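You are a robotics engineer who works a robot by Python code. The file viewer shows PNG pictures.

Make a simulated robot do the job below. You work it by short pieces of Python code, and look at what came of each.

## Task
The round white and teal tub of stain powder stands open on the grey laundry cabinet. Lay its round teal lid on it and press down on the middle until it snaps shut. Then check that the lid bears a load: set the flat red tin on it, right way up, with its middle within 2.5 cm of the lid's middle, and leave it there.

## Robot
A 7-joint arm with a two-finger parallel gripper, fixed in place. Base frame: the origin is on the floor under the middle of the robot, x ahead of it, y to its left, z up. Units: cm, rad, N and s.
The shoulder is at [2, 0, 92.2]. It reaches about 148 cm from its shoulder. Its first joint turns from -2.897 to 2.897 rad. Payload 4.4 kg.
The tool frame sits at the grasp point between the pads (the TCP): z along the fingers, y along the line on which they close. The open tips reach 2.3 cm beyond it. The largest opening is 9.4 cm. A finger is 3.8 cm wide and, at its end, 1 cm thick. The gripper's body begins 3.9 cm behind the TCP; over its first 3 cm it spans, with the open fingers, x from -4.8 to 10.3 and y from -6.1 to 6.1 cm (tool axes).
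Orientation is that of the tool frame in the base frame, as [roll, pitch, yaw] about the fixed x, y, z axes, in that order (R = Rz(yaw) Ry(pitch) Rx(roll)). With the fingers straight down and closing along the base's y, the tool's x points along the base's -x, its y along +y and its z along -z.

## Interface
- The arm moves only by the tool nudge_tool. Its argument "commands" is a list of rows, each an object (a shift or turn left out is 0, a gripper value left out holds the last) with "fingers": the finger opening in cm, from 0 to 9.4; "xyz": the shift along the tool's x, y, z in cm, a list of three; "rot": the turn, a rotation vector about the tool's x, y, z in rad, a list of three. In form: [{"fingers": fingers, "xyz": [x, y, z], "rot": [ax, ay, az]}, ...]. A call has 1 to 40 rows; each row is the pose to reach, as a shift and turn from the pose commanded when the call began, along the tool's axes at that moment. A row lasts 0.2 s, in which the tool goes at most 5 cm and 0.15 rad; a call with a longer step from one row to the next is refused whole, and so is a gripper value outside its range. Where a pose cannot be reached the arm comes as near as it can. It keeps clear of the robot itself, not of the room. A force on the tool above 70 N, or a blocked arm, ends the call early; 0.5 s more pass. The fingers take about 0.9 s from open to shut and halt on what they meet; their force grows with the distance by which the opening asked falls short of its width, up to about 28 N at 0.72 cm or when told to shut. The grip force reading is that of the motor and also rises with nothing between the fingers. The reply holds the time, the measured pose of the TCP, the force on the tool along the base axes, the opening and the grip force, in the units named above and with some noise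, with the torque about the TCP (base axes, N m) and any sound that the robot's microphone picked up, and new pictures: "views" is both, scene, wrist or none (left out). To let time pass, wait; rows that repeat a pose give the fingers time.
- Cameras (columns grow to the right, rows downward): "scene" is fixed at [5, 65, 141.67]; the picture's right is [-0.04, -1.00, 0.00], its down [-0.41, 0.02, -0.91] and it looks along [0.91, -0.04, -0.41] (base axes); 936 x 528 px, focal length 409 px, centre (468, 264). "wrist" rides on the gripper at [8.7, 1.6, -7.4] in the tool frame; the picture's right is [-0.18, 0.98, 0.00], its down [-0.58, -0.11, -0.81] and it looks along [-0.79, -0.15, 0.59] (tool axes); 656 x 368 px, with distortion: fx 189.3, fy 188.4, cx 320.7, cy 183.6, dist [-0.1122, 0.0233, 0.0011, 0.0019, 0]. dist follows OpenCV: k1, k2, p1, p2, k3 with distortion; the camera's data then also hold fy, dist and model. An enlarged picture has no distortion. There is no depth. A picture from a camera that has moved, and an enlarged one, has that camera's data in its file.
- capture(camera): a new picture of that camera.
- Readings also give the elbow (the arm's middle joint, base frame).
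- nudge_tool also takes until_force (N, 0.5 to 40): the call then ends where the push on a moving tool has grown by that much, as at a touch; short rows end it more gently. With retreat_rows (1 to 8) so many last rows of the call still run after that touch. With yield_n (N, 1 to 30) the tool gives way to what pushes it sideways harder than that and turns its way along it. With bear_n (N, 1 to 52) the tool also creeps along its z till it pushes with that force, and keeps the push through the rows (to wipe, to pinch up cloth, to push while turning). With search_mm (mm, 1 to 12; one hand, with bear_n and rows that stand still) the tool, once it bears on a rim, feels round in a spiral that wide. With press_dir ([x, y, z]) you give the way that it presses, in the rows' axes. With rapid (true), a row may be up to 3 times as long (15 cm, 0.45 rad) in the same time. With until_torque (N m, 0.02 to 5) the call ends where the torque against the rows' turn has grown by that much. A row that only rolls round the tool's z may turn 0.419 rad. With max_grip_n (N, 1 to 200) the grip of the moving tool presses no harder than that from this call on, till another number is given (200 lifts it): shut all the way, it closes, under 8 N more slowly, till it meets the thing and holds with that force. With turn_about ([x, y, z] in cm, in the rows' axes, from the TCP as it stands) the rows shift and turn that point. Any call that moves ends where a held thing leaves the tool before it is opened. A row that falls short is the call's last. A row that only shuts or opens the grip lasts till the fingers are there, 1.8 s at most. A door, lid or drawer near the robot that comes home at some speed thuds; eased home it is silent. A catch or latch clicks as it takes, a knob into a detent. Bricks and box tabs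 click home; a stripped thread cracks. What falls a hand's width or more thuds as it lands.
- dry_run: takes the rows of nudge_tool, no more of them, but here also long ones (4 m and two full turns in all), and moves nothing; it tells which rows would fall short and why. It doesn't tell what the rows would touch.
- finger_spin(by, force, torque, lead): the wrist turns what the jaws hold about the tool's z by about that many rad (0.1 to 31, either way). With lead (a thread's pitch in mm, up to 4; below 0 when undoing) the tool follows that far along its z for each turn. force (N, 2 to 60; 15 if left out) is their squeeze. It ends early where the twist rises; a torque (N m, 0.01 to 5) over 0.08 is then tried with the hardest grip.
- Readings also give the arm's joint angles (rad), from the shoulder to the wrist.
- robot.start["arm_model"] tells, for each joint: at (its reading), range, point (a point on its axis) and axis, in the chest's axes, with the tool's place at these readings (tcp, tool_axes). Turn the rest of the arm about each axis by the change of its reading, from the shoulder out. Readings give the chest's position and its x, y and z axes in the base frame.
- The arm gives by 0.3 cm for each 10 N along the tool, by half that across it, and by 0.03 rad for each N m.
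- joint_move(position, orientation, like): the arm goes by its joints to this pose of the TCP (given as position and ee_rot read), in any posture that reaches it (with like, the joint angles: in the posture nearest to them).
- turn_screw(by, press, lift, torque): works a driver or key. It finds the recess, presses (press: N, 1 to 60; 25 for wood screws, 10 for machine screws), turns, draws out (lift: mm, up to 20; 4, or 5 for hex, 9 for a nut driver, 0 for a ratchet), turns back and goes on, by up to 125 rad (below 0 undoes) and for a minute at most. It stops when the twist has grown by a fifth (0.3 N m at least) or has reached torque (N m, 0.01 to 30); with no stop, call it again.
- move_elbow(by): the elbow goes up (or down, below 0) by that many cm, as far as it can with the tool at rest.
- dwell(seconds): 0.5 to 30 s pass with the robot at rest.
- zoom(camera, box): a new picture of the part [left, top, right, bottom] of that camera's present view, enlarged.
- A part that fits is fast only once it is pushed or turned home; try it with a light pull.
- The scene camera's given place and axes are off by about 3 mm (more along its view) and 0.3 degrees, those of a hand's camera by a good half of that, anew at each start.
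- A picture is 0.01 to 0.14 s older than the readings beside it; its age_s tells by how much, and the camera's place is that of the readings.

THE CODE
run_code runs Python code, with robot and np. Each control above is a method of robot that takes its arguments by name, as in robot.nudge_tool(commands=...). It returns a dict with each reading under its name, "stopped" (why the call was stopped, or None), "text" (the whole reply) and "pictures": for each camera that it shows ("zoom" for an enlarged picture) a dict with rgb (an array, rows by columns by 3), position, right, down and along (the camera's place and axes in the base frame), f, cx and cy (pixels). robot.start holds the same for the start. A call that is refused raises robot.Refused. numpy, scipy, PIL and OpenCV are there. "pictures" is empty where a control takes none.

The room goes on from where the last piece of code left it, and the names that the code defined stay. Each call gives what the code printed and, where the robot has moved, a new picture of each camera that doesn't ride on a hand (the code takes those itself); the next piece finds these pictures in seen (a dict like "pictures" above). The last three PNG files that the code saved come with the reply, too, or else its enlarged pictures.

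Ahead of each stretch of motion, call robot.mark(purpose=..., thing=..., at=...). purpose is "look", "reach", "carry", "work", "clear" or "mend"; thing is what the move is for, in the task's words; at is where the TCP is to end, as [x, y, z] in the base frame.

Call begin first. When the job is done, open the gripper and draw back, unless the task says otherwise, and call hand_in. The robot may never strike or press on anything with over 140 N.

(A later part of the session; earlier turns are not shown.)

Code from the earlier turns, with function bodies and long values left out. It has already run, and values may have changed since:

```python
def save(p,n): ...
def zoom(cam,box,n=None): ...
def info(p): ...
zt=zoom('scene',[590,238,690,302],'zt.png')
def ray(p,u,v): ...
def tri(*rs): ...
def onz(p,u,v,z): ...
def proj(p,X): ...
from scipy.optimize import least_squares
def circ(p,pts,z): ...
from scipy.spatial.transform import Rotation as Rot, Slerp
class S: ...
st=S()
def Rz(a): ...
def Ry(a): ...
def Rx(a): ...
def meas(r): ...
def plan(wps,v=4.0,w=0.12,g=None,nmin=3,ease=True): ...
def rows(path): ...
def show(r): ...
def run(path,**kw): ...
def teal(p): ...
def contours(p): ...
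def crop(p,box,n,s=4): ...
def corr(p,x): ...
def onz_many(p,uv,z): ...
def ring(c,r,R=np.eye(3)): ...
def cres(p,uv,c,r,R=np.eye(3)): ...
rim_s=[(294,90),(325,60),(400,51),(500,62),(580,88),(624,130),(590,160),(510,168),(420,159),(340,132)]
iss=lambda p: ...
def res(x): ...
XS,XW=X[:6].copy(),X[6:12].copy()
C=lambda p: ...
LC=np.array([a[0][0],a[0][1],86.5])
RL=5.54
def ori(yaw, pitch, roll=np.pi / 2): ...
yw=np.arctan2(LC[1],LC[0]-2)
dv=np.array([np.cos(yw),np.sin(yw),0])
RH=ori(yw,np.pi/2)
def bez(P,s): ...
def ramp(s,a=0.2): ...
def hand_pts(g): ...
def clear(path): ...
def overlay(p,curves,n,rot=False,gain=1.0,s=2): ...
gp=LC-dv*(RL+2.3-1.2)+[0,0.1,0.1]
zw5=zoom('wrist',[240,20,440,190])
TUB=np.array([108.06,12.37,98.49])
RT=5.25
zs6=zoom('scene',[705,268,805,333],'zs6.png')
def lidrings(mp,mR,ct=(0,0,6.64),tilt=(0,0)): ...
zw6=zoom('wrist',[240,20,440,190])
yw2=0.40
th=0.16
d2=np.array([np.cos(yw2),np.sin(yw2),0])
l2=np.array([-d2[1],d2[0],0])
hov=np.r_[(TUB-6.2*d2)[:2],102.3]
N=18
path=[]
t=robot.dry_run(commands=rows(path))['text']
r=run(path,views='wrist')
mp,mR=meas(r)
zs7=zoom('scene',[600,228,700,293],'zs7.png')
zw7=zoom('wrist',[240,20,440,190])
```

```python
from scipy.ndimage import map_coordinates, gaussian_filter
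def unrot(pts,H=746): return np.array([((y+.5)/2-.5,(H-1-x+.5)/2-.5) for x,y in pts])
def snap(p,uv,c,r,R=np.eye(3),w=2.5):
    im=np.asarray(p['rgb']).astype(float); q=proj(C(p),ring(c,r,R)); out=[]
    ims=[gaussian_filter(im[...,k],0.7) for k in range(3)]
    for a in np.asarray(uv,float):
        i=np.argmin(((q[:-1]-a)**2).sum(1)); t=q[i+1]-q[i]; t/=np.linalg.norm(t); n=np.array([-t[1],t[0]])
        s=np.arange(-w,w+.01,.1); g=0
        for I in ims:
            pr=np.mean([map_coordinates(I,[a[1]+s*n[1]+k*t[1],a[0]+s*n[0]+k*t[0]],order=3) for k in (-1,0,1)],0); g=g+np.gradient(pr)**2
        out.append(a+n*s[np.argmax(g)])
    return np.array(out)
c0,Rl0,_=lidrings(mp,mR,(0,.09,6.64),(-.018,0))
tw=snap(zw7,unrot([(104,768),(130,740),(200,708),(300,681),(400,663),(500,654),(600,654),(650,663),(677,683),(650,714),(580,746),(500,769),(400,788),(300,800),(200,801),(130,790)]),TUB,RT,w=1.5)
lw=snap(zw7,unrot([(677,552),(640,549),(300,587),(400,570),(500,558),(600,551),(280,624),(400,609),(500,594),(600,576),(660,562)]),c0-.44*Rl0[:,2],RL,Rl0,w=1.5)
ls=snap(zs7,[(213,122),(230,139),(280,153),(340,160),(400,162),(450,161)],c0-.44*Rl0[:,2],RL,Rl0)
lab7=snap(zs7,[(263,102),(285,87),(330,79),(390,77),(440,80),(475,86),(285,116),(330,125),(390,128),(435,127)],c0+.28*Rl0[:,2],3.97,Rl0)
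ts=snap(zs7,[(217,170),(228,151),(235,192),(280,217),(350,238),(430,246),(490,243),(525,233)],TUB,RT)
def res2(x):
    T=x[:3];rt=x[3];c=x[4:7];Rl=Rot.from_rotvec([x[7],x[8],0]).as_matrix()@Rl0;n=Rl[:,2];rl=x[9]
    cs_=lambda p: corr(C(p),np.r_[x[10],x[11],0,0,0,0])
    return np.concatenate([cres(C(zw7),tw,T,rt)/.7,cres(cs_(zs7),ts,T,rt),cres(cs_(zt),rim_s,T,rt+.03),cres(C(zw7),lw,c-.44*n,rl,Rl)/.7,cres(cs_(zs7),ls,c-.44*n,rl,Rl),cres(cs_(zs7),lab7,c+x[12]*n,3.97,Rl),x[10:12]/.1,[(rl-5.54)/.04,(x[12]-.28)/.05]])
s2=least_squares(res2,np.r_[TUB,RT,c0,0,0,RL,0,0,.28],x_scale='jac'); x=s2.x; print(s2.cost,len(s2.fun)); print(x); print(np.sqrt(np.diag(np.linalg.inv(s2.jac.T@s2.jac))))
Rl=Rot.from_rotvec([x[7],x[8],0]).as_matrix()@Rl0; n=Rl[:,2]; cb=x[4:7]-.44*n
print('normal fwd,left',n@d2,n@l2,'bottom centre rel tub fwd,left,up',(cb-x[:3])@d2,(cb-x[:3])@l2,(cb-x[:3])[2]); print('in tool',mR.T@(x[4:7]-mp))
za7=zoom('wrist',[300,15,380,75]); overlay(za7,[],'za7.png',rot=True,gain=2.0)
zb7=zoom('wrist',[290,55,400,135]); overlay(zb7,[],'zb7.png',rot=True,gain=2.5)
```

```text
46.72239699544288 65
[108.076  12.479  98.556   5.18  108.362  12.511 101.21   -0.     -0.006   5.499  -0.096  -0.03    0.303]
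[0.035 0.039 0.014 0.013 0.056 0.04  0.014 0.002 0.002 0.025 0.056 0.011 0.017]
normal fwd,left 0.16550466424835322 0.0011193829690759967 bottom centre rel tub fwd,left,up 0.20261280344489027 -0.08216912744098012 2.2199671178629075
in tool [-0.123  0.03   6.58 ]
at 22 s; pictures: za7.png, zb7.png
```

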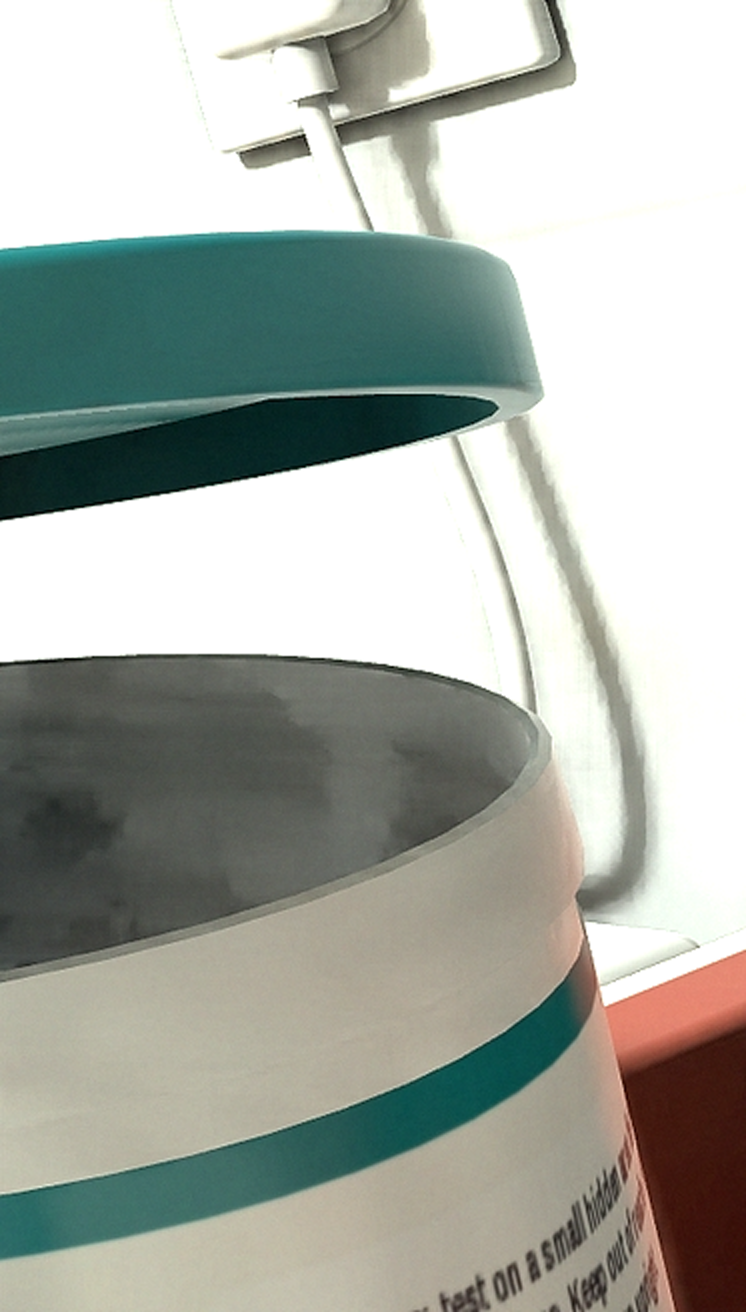

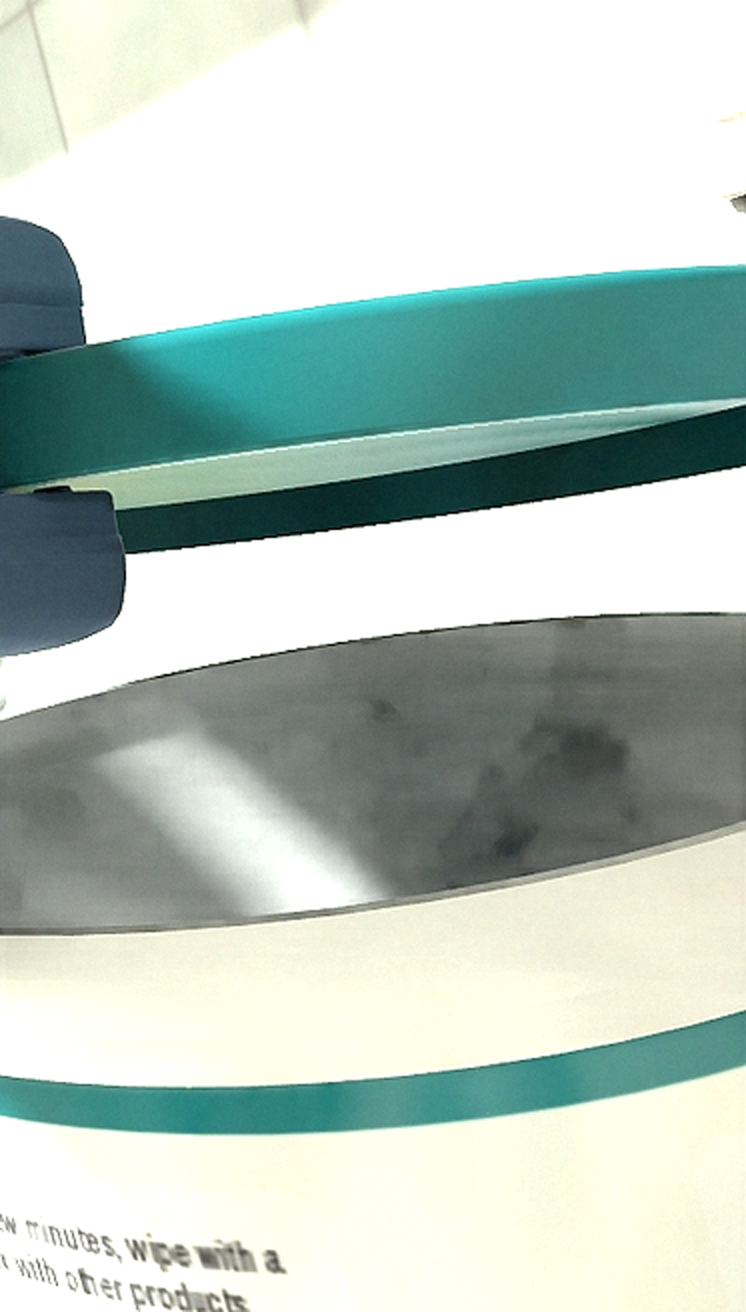

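```python
TUB=np.array([108.08,12.46,98.55]); RT=5.23
R3=ori(yw2,np.pi/2-0.18); pl=st.p+0.1*d2+0.05*l2+[0,0,-1.5]
path=plan([(pl,R3)],v=0.4)
r=run(path,views='wrist',until_force=2.5); r8=r; mp,mR=meas(r)
zs8=zoom('scene',[605,232,685,280],'zs8.png')
zw8=zoom('wrist',[240,20,440,190]); overlay(zw8,[],'zw8.png',rot=True,gain=1.3)
za8=zoom('wrist',[300,15,380,75]); overlay(za8,[],'za8.png',rot=True,gain=1.5)
```

```text
time_s: 23.4
position: [102.51, 9.98, 100.73]
ee_rot: [-1.748, 0.0, -1.173]
force: [0.0, 0.1, 0.1]
ft_torque: [0.03, 0.01, -0.04]
gripper_width: 0.89
grasp_force: 18.9
joint angles: [-0.038, 0.283, 0.513, 1.564, -0.578, -0.688, -1.169]
elbow: [39.1, 1.62, 144.79]
joints allow a turn about the tool's z of: [4.189, -1.92]
chest position: [0.08, -0.01, 92.26]
chest axes: [[1.0, 0.0, 0.0], [0.0, 1.0, 0.0], [0.0, 0.0, 1.0]]
cmd [102.42  10.04 100.8 ] err [ 0.09 -0.06 -0.07] [ 0.001 -0.003 -0.002]
at 23 s; pictures: scene, zs8.png, zw8.png, za8.png
```

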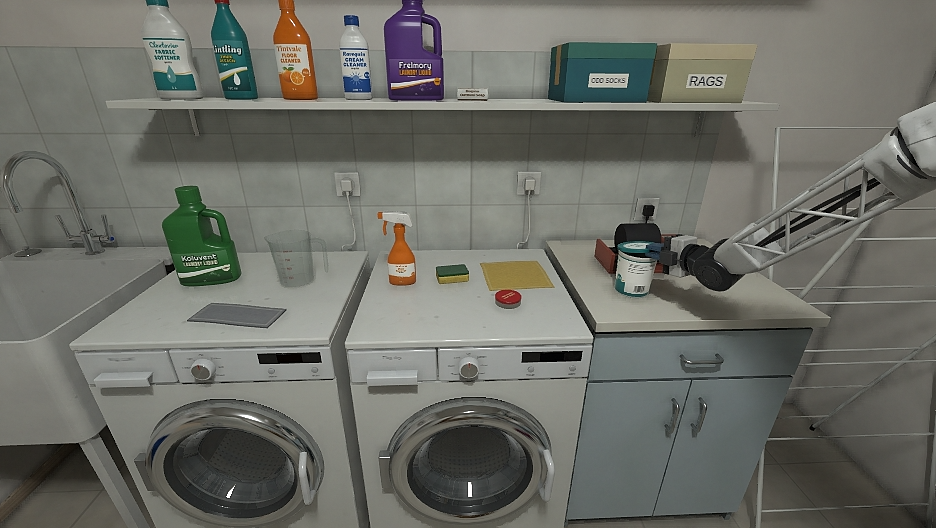

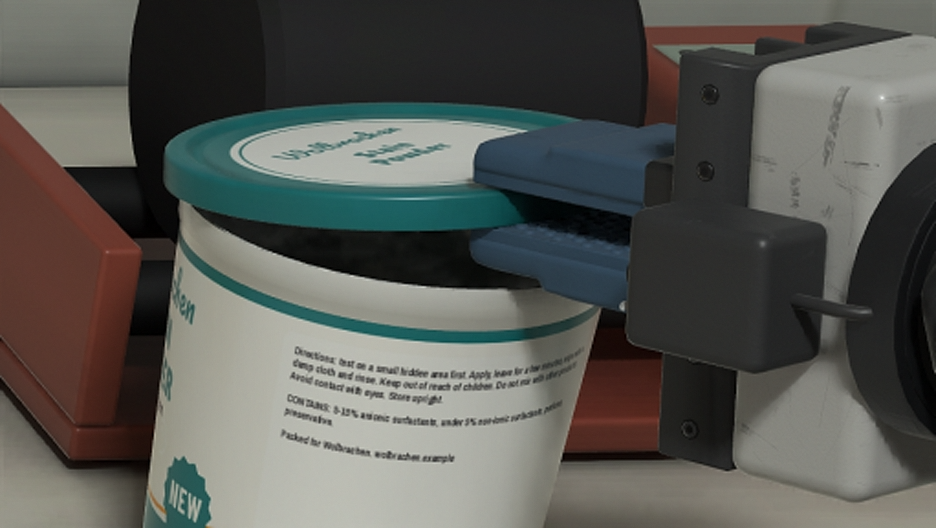

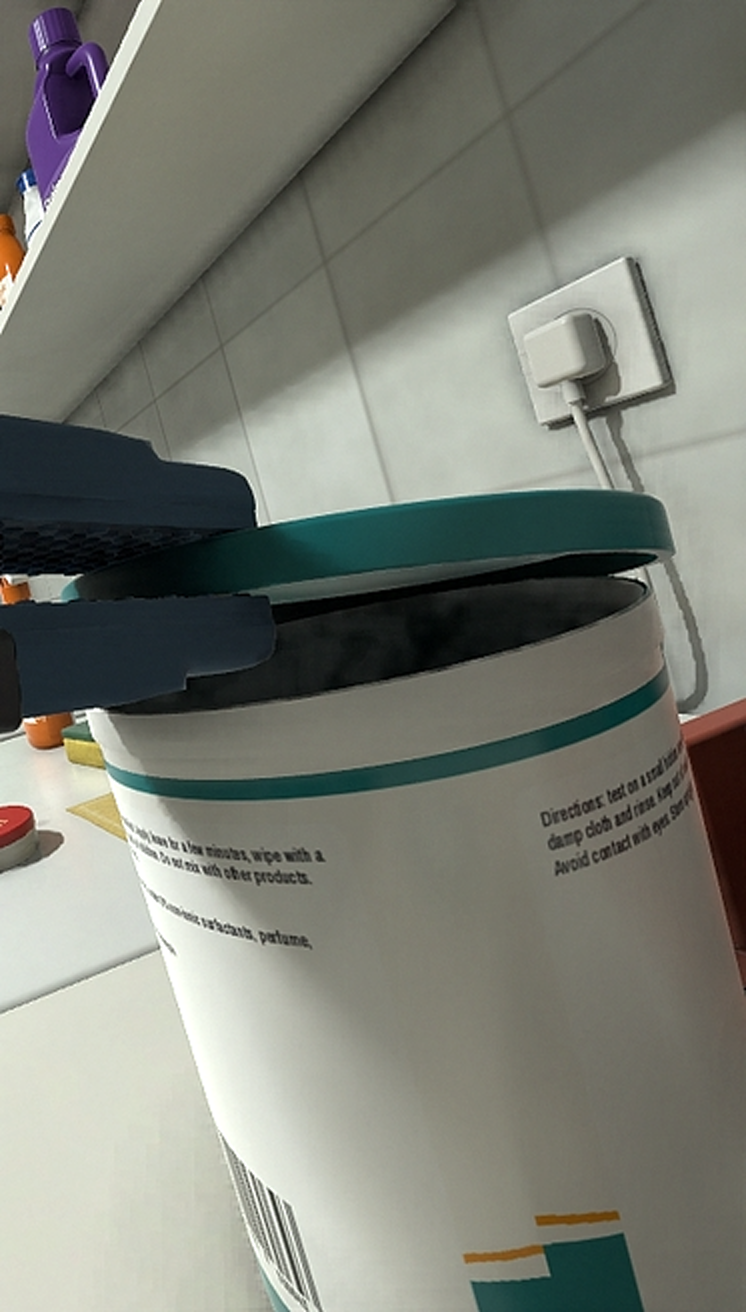

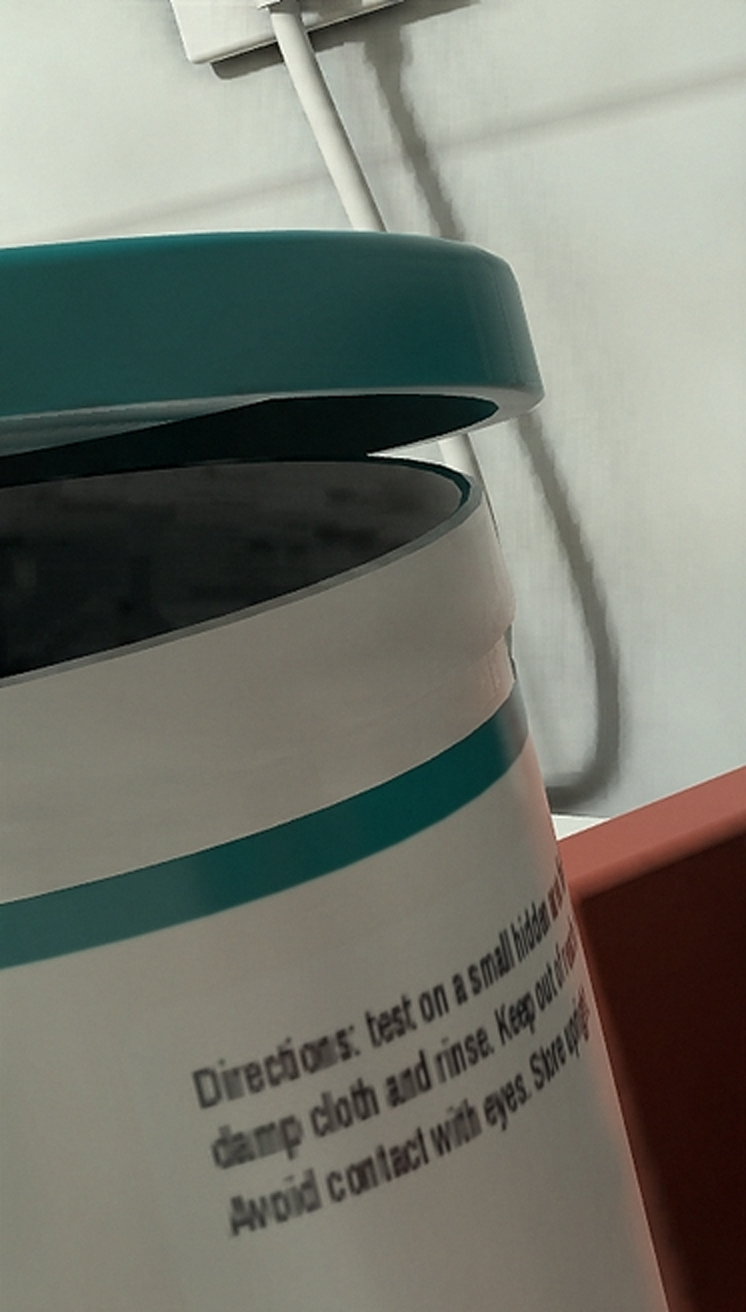

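```python
robot.mark(purpose='clear',thing='round teal lid',at=(pl-3*d2).tolist())
pa=pl+[0,0,0.08]
path=[(pa,R3,1.4),(pa,R3,1.4),(pa,R3,1.4),(pa-0.15*d2,R3,1.4),(pa-0.35*d2,R3,1.4),(pa-0.55*d2,R3,1.4)]
r=run(path,views='wrist'); r9=r; mp,mR=meas(r)
zs9=zoom('scene',[605,232,685,280],'zs9.png')
zw9=zoom('wrist',[240,20,440,190]); overlay(zw9,[],'zw9.png',rot=True,gain=1.3)
za9=zoom('wrist',[300,15,380,75]); overlay(za9,[],'za9.png',rot=True,gain=1.5)
```

```text
time_s: 25.3
position: [102.09, 9.76, 101.13]
ee_rot: [-1.747, 0.0, -1.173]
force: [-0.6, 0.4, 0.0]
ft_torque: [0.03, 0.03, -0.01]
gripper_width: 1.37
grasp_force: 0.0
joint angles: [-0.037, 0.276, 0.515, 1.571, -0.579, -0.691, -1.169]
elbow: [38.95, 0.96, 145.1]
joints allow a turn about the tool's z of: [4.189, -1.92]
chest position: [0.08, -0.01, 92.26]
chest axes: [[1.0, 0.0, 0.0], [0.0, 1.0, 0.0], [0.0, 0.0, 1.0]]
cmd [101.92   9.83 100.88] err [ 0.17 -0.07  0.25] [ 0.001 -0.003 -0.002]
at 25 s; pictures: scene, zs9.png, zw9.png, za9.png
```

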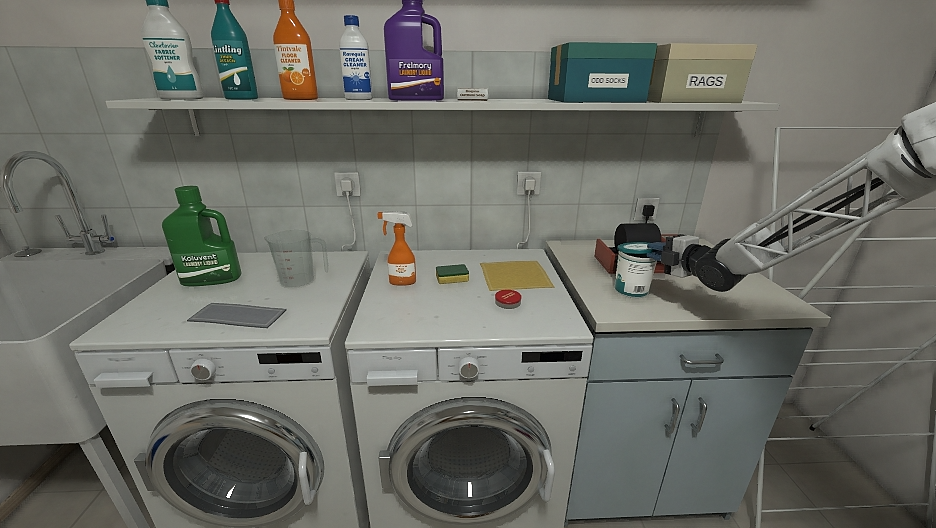

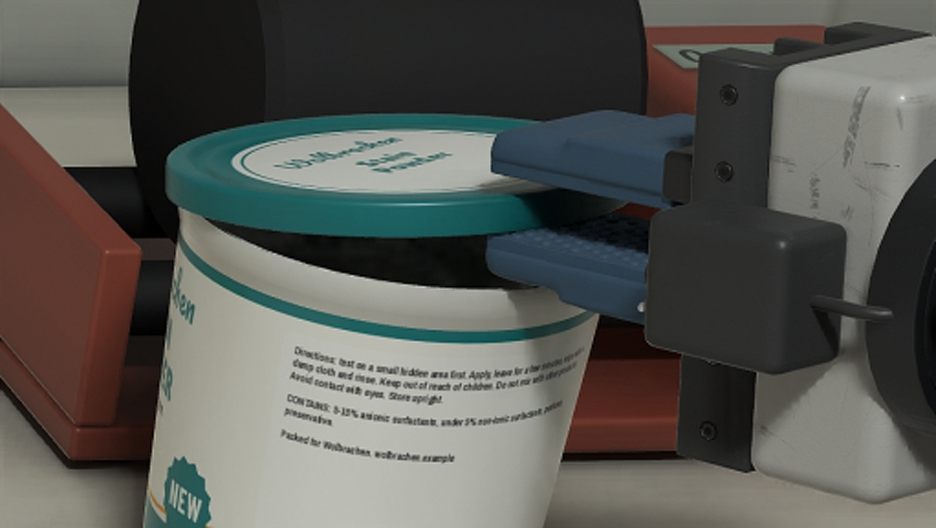

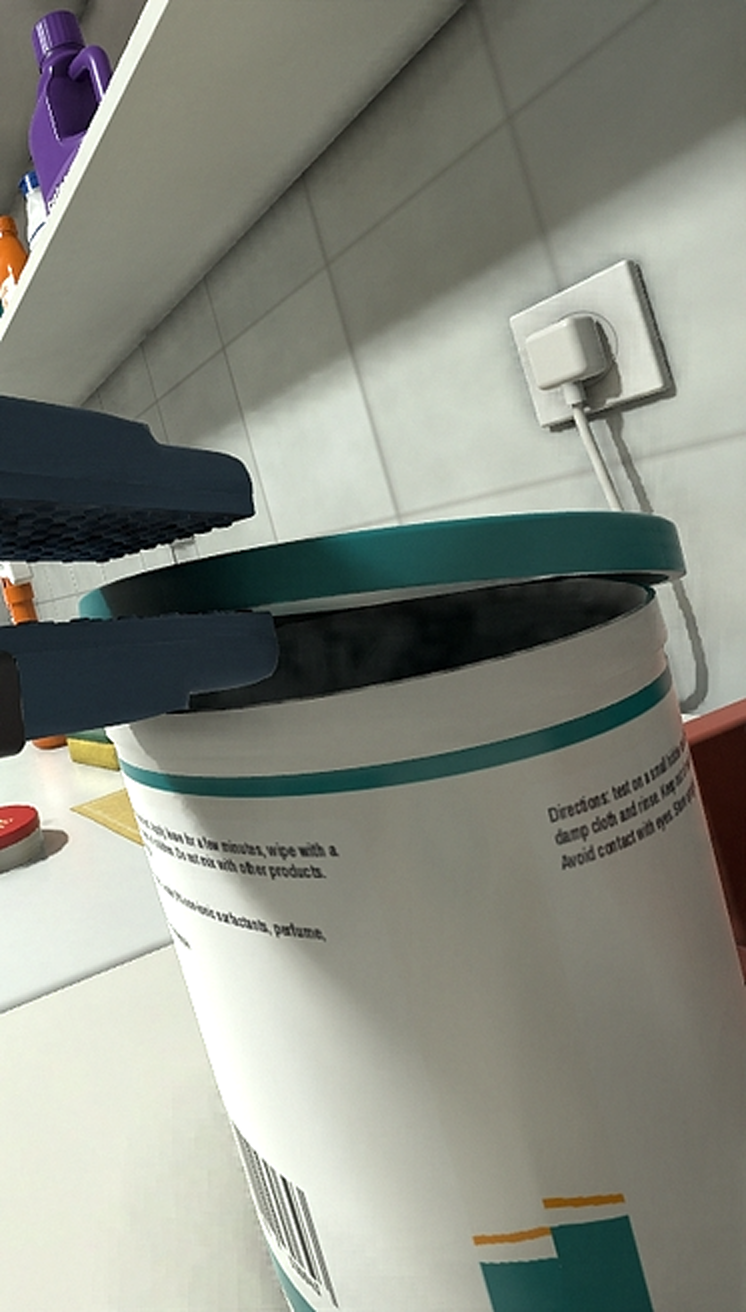

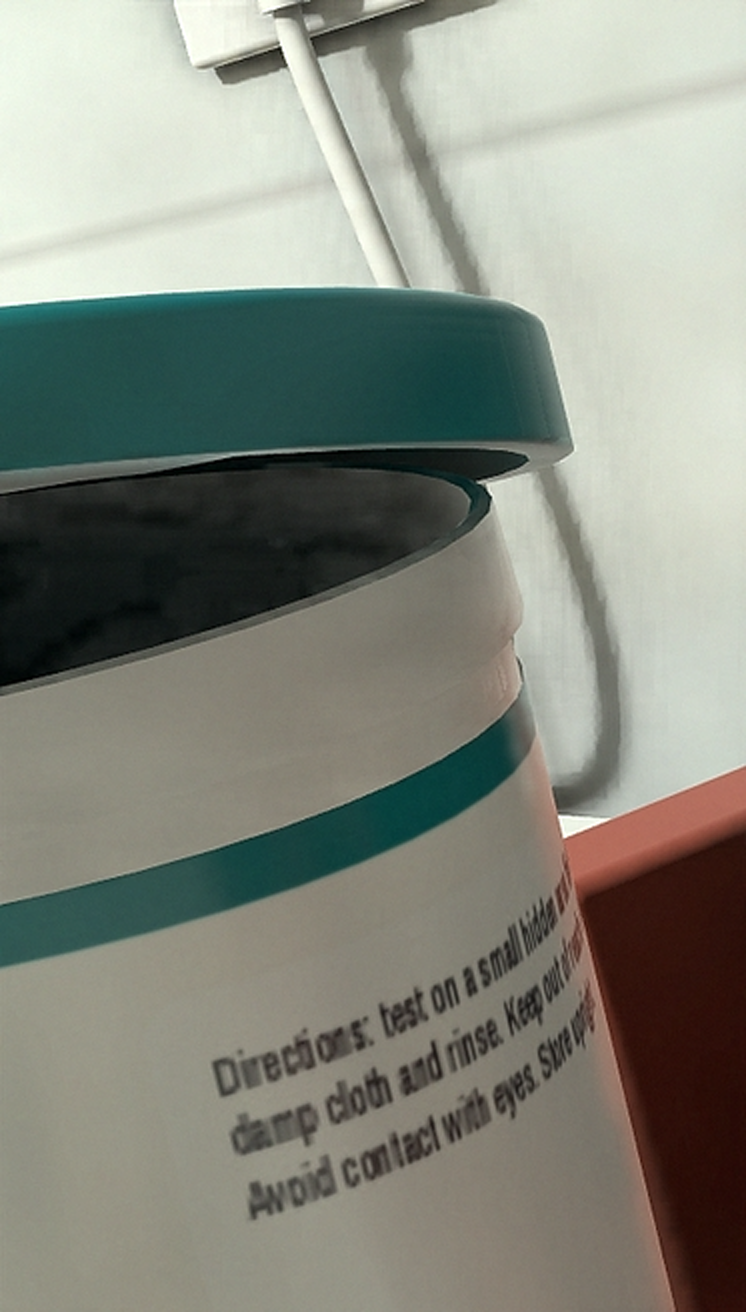

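```python
pb=st.p.copy()
path=[(pb-s*d2+[0,0,-min(s,0.6)*0.25],R3,None) for s in (0.2,0.4,0.6,0.8,1.0,1.3,1.8,2.3,2.6)]
r=run(path,views='wrist'); r10=r; mp,mR=meas(r)
zs10=zoom('scene',[605,232,685,280],'zs10.png')
zw10=zoom('wrist',[240,20,440,190]); overlay(zw10,[],'zw10.png',rot=True,gain=1.3)
za10=zoom('wrist',[315,25,400,100]); overlay(za10,[],'za10.png',rot=True,gain=1.5)
```

```text
time_s: 27.6
position: [99.59, 8.83, 100.72]
ee_rot: [-1.748, 0.0, -1.173]
force: [-0.8, -0.2, 0.5]
ft_torque: [-0.01, 0.0, 0.0]
gripper_width: 1.37
grasp_force: 0.1
joint angles: [-0.024, 0.241, 0.531, 1.613, -0.583, -0.714, -1.176]
elbow: [37.4, 0.93, 145.98]
joints allow a turn about the tool's z of: [4.189, -1.92]
chest position: [0.08, -0.01, 92.26]
chest axes: [[1.0, 0.0, 0.0], [0.0, 1.0, 0.0], [0.0, 0.0, 1.0]]
cmd [ 99.52   8.81 100.73] err [ 0.07  0.02 -0.01] [ 0.001 -0.003 -0.002]
at 28 s; pictures: scene, zs10.png, zw10.png, za10.png
```

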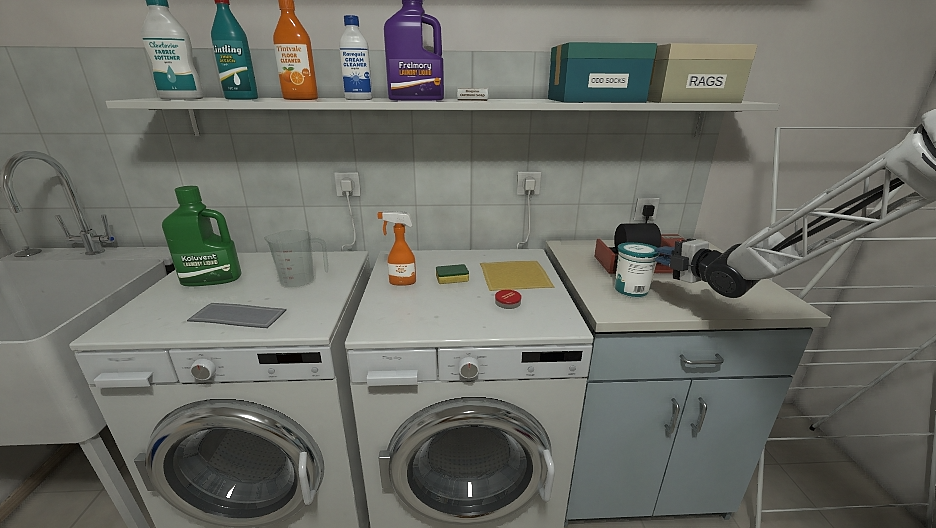

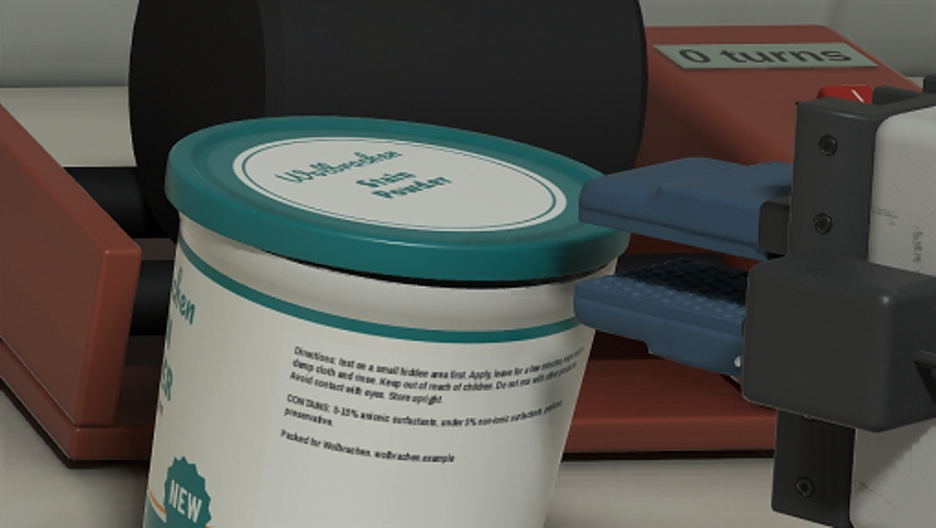

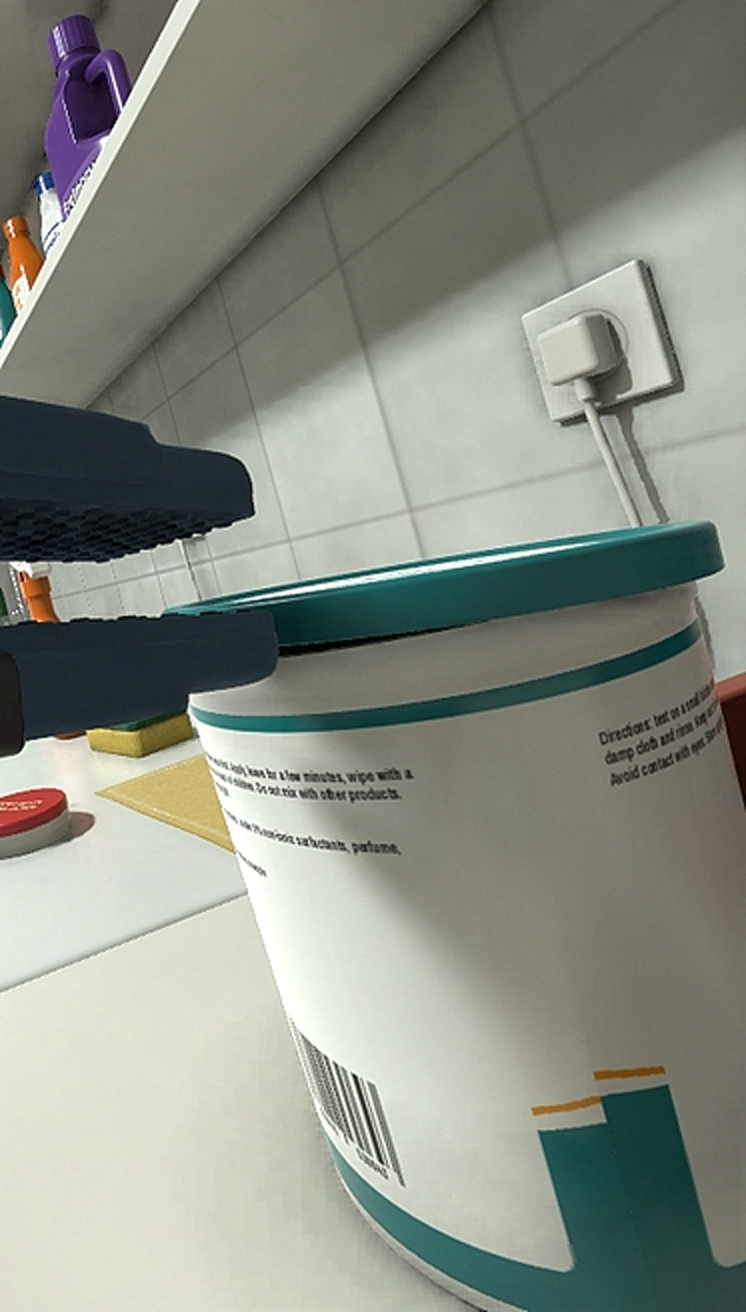

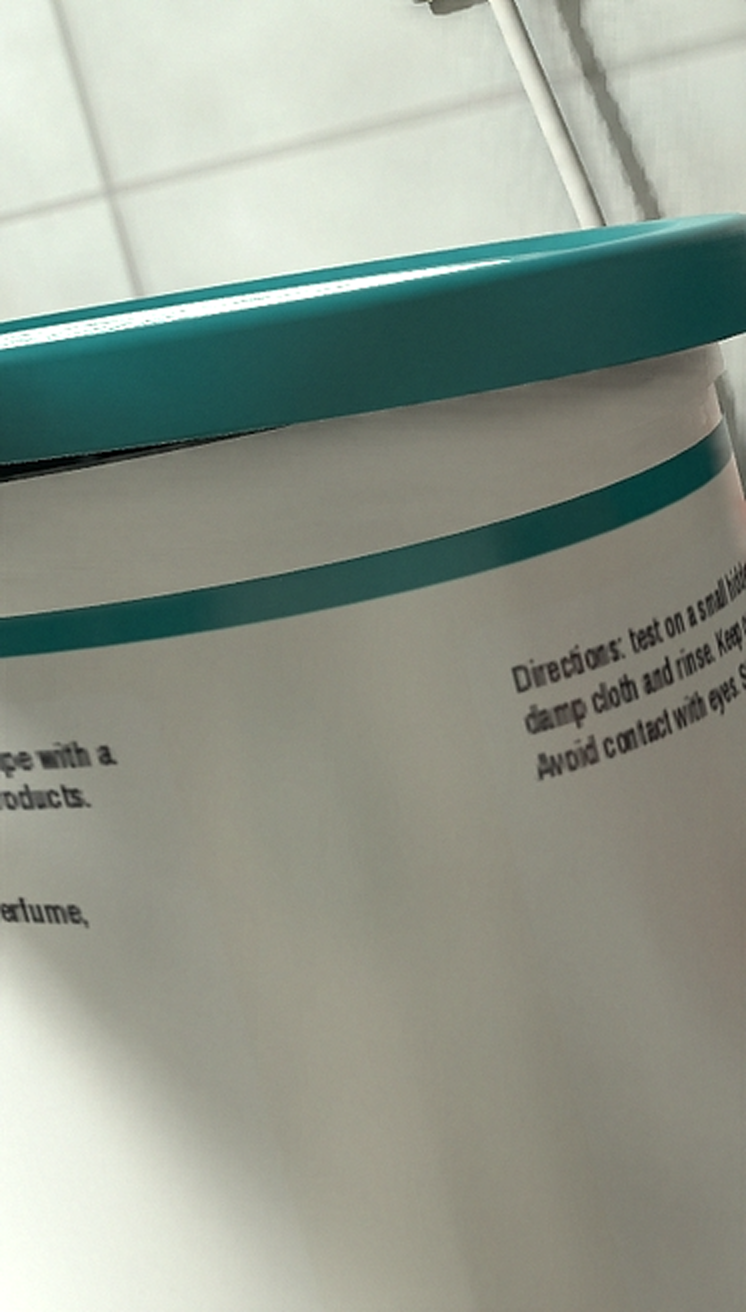

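```python
XS0=XS.copy(); XS[:2]+=x[10:12]
def fitlid(obs,c0,t0=(0,0)):
    # obs: (pic, uv, height along normal, radius, sigma)
    def f(y):
        Rl=Rot.from_rotvec([y[3],y[4],0]).as_matrix(); n=Rl[:,2]
        return np.concatenate([cres(C(p),uv,y[:3]+h*n,rr,Rl)/s for p,uv,h,rr,s in obs])
    s=least_squares(f,np.r_[c0,t0],x_scale='jac'); y=s.x; Rl=Rot.from_rotvec([y[3],y[4],0]).as_matrix(); n=Rl[:,2]
    print('rms',np.sqrt(np.mean(s.fun**2)),'c',y[:3],'sd',np.sqrt(np.diag(np.linalg.inv(s.jac.T@s.jac))))
    cb=y[:3]-.44*n-TUB; print('normal fwd,left %.3f %.3f; bottom centre fwd,left,up %.2f %.2f %.2f'%(n@d2,n@l2,cb@d2,cb@l2,cb[2]))
    return y[:3],Rl
cg=TUB+[0,0,.2]
lab10=snap(zs10,[(233,168),(260,145),(330,136),(420,144),(500,163),(550,185),(566,204),(530,227),(460,232),(380,224),(300,205),(250,185)],cg+[0,0,.3],3.97)
ls10=snap(zs10,[(166,198),(200,224),(260,250),(340,270),(420,280),(500,282),(570,276),(620,258)],cg-[0,0,.44],5.5)
lw10=snap(zw10,unrot([(285,648),(350,640),(450,627),(550,609),(650,589),(700,578),(723,567)]),cg-[0,0,.44],5.5,w=1.5)
c,Rl=fitlid([(zs10,lab10,.30,3.97,1),(zs10,ls10,-.44,5.5,1.5),(zw10,lw10,-.44,5.5,1)],cg)
n=Rl[:,2]; cur=[ring(c-.44*n,5.5,Rl),ring(c+.3*n,3.97,Rl),ring(TUB,RT)]
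overlay(zs10,cur,'o10s.png'); overlay(zw10,cur,'o10w.png',rot=True)
```

```text
rms 1.110220202374833 c [108.373  12.472  98.844] sd [0.035 0.021 0.015 0.002 0.002]
normal fwd,left 0.071 -0.030; bottom centre fwd,left,up 0.24 -0.09 -0.15
at 28 s; pictures: o10s.png, o10w.png
```

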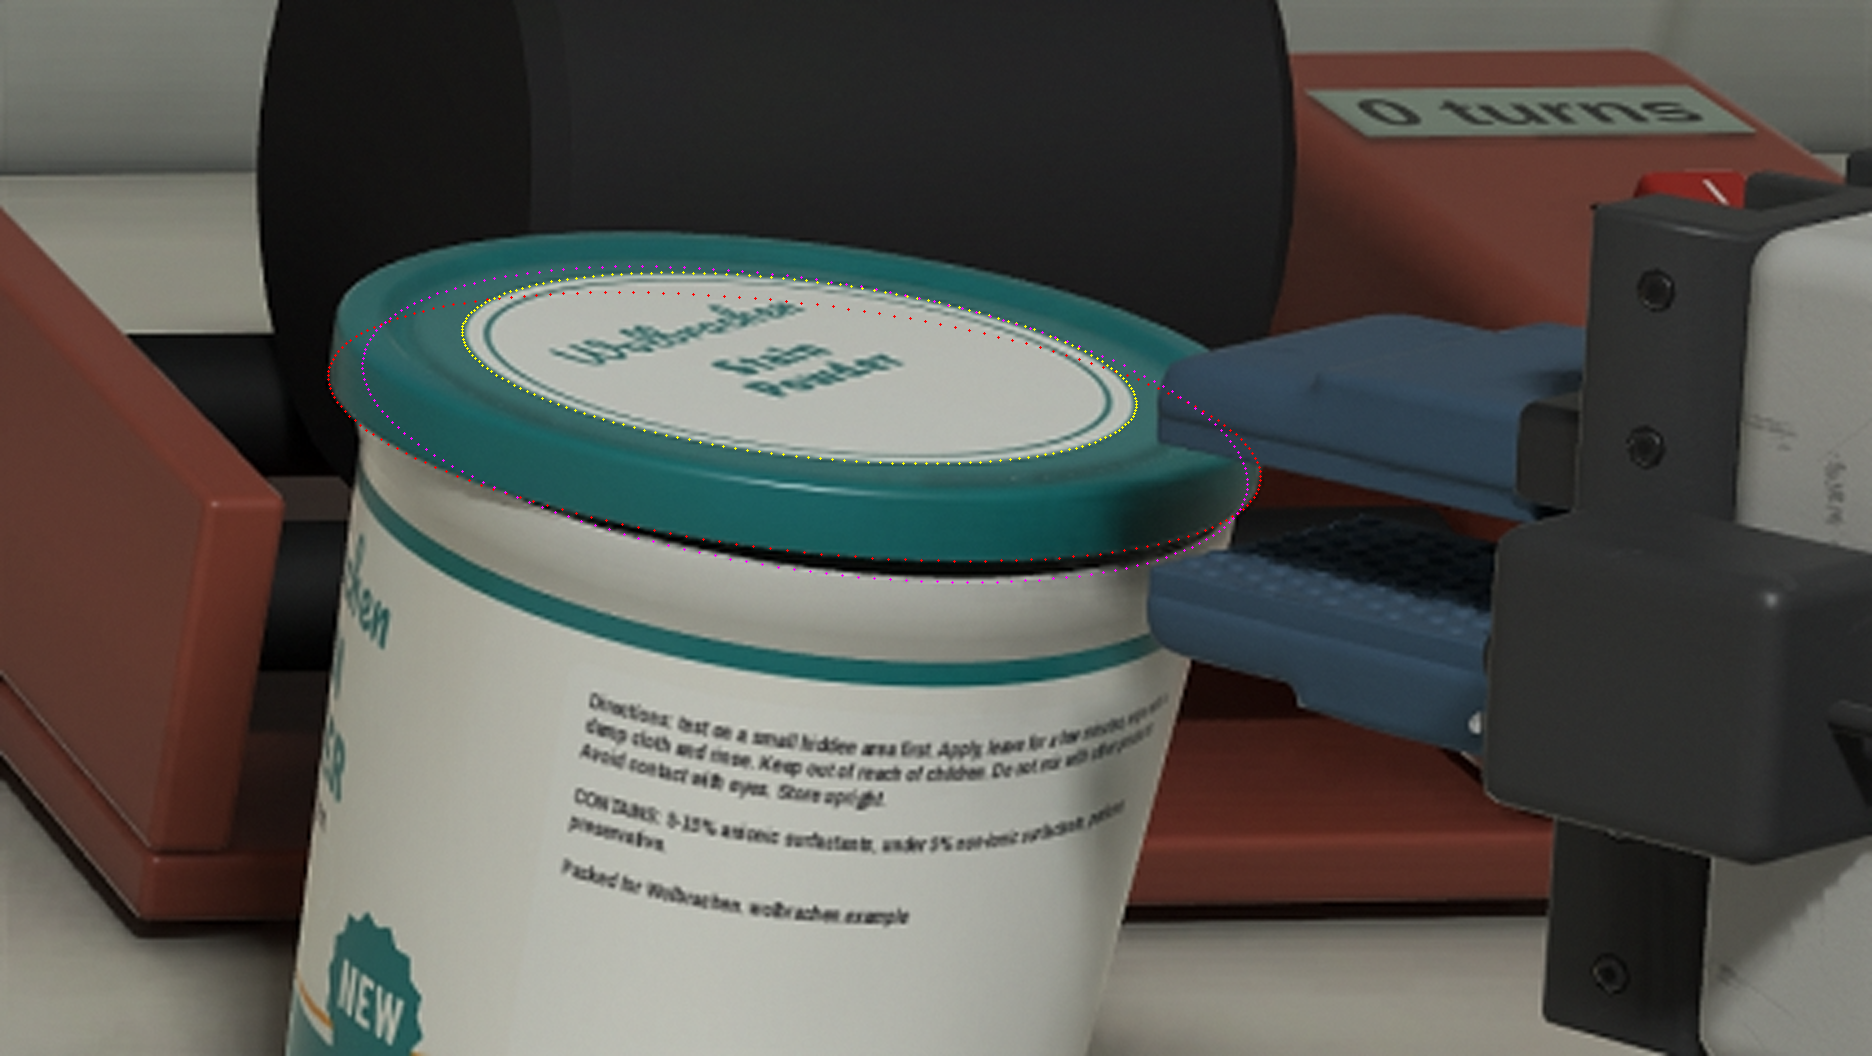

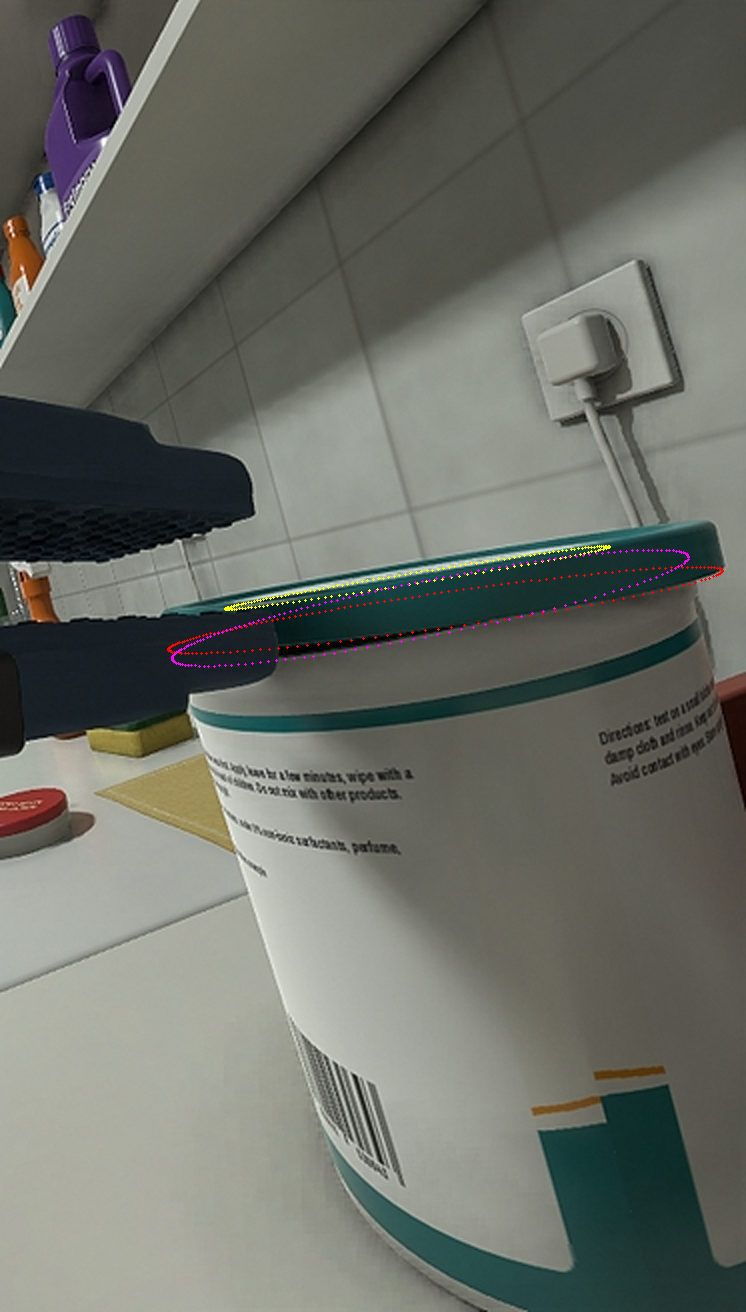

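```python
top=np.array([108.2,12.47,102.5])
N=18; path=[]
for i in range(1,N+1):
    s=i/N; p=bez([st.p,st.p+[-0.5,-0.2,6],top+[-2,-0.8,5],top],ramp(s,.2)); u=ramp((s-0.04)/0.92,.2)
    rad=np.arctan2(p[1],p[0]-2); y_=rad+(yw2-rad)*max(0,1-u/0.45)**2
    path.append((p,ori(y_,(np.pi/2-0.18)*(1-u)),0.0 if s>0.15 else None))
prev=st.R
for p,R,g in path:
    H=p+hand_pts(1.4)@R.T; dd=np.maximum(np.linalg.norm(H[:,:2]-TUB[:2],axis=1)-5.5,0)
    print(round(np.hypot(dd,np.maximum(H[:,2]-99.7,0)).min(),1),round(Rot.from_matrix(prev.T@R).magnitude(),2),end=' | '); prev=R
t=robot.dry_run(commands=rows(path))['text']; print(t); assert 'every row' in t
robot.mark(purpose='reach',thing='middle of the lid',at=[108.2,12.47,101.5])
r=run(path,views='wrist'); RP=st.R.copy(); w11=r['pictures']['wrist']; save(w11,'w11.png')
zs11=zoom('scene',[605,226,685,274],'zs11.png')
```

```text
1.9 0.0 | 2.0 0.03 | 2.1 0.08 | 2.1 0.11 | 2.3 0.12 | 2.6 0.12 | 2.8 0.11 | 3.0 0.11 | 3.2 0.1 | 3.2 0.11 | 3.2 0.11 | 2.9 0.11 | 2.6 0.11 | 2.1 0.1 | 1.5 0.09 | 1.0 0.06 | 0.6 0.02 | 0.5 0.0 | would fall short: row 8, 9, 10, 11, 12, 13, 14, 15, 16, 17, 18 (row 8: the arm can't take that pose from this posture; short by 0.9 cm and 0.105 rad; another posture of the arm reaches the last pose)
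Traceback (most recent call last):
  File "code25", line 12, in <module>
    t=robot.dry_run(commands=rows(path))['text']; print(t); assert 'every row' in t
                                                                   ^^^^^^^^^^^^^^^^
AssertionError
at 28 s; pictures: scene
```

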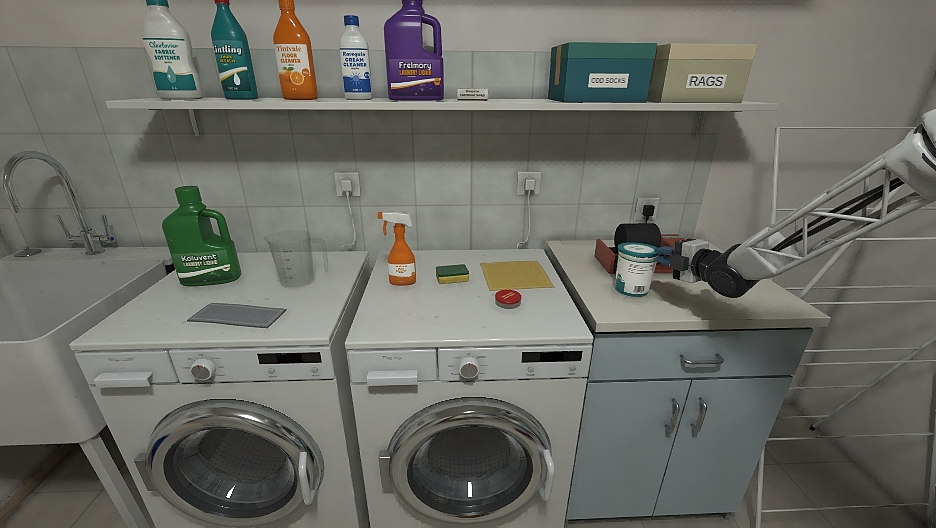

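```python
am=robot.start['arm_model']
def fk(q):
    R=np.eye(3); t=np.zeros(3)
    for a,p,q0,qi in zip(am['axis'],am['point'],am['at'],q):
        a=np.array(a)/np.linalg.norm(a); Ri=Rot.from_rotvec(a*(qi-q0)).as_matrix(); ti=np.array(p)-Ri@np.array(p)
        t=t+R@ti; R=R@Ri
    return t+R@np.array(am['tcp'])+[0,0,92.26], R@np.array(am['tool_axes']).T
def ik(p,R,q):
    q=np.array(q,float)
    f=lambda z: np.r_[(fk(z)[0]-p)/30,Rot.from_matrix(fk(z)[1]@R.T).as_rotvec(),0.003*(z-q)]
    return least_squares(f,q).x
def mk(k,N=18):
    path=[]
    for i in range(1,N+1):
        s=i/N; p=bez([st.p,st.p+[-0.5,-0.2,6],top+[-2,-0.8,5],top],ramp(s,.2)); u=ramp((s-0.06)/0.92,.25)
        rad=np.arctan2(p[1],p[0]-2); y_=rad+(yw2-rad)*(1-ramp(s/k,.4))
        path.append((p,ori(y_,(np.pi/2-0.18)*(1-u)),0.0 if s>0.15 else None))
    return path
for P_ in (path,mk(0.36,20)):
    q=st.last['joint angles']
    for p,R,g in P_[:12]: q=ik(p,R,q); print(q[4:].round(2),end=' ')
    print(); print(robot.dry_run(commands=rows(P_))['text'])
```

```text
[-0.59 -0.71 -1.17] [-0.57 -0.66 -1.18] [-0.52 -0.57 -1.19] [-0.46 -0.43 -1.22] [-0.4  -0.27 -1.23] [-0.41 -0.12 -1.19] [-1.08 -0.02 -0.5 ] [ 0.    0.14 -1.58] [ 0.    0.28 -1.57] [ 0.    0.42 -1.57] [ 0.    0.56 -1.57] [-0.    0.7  -1.57] 
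would fall short: row 8, 9, 10, 11, 12, 13, 14, 15, 16, 17, 18 (row 8: the arm can't take that pose from this posture; short by 0.9 cm and 0.105 rad; another posture of the arm reaches the last pose)
[-0.57 -0.7  -1.19] [-0.51 -0.68 -1.22] [-0.42 -0.61 -1.28] [-0.3  -0.52 -1.35] [-0.17 -0.41 -1.44] [-0.07 -0.27 -1.51] [-0.   -0.14 -1.57] [-0.    0.   -1.57] [ 0.    0.13 -1.57] [ 0.    0.27 -1.57] [ 0.    0.4  -1.57] [ 0.    0.53 -1.57] 
every row is in reach
at 28 s; pictures: scene
```

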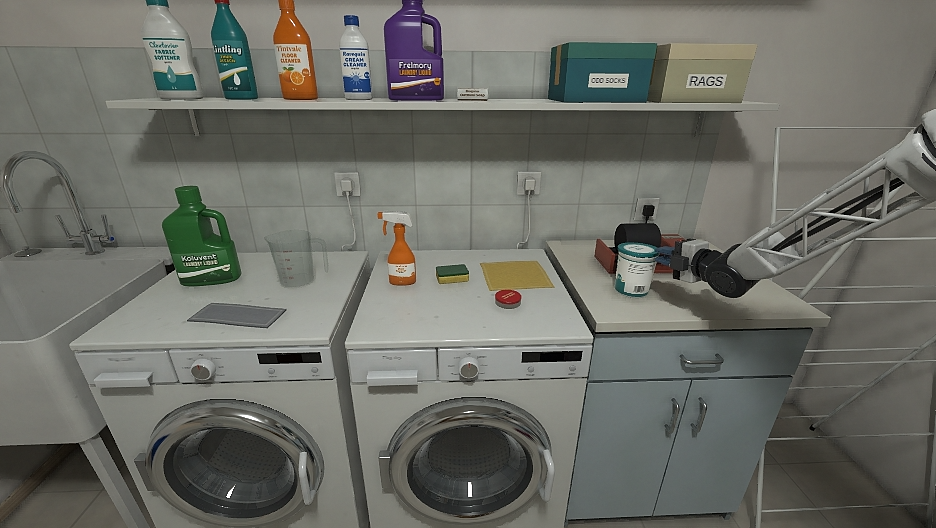

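```python
path=mk(0.36,20); prev=st.R; cl=[]
for p,R,g in path:
    H=p+np.vstack([hand_pts(1.4),[[0,1.7,2.3]]])@R.T; dd=np.maximum(np.linalg.norm(H[:,:2]-TUB[:2],axis=1)-5.5,0)
    cl.append(np.hypot(dd,np.maximum(H[:,2]-99.7,0)).min())
print(np.round(cl,1)); assert min(cl[:-3])>0.9
robot.mark(purpose='reach',thing='middle of the lid',at=[108.2,12.47,101.5])
r=run(path,views='wrist'); RP=st.R.copy(); w11=r['pictures']['wrist']; save(w11,'w11.png')
zs11=zoom('scene',[605,226,685,274],'zs11.png')
```

```text
[1.9 1.9 1.9 1.9 2.1 2.3 2.6 2.9 3.1 3.2 3.2 3.2 3.  2.7 2.4 1.9 1.3 0.9 0.6 0.5]
time_s: 32.0
position: [108.15, 12.53, 102.47]
ee_rot: [-3.137, -0.001, -1.456]
force: [0.4, 0.0, 0.0]
ft_torque: [0.01, 0.06, 0.01]
gripper_width: 0.02
grasp_force: 0.1
joint angles: [-0.117, 0.602, 0.222, 1.136, -0.002, 1.176, -1.566]
elbow: [48.98, 5.38, 139.72]
joints allow a turn about the tool's z of: [4.538, -1.396]
chest position: [0.08, -0.01, 92.26]
chest axes: [[1.0, 0.0, 0.0], [0.0, 1.0, 0.0], [0.0, 0.0, 1.0]]
cmd [108.2   12.47 102.5 ] err [-0.05  0.06 -0.03] [-0.    -0.005 -0.002]
at 32 s; pictures: scene, w11.png, zs11.png
```

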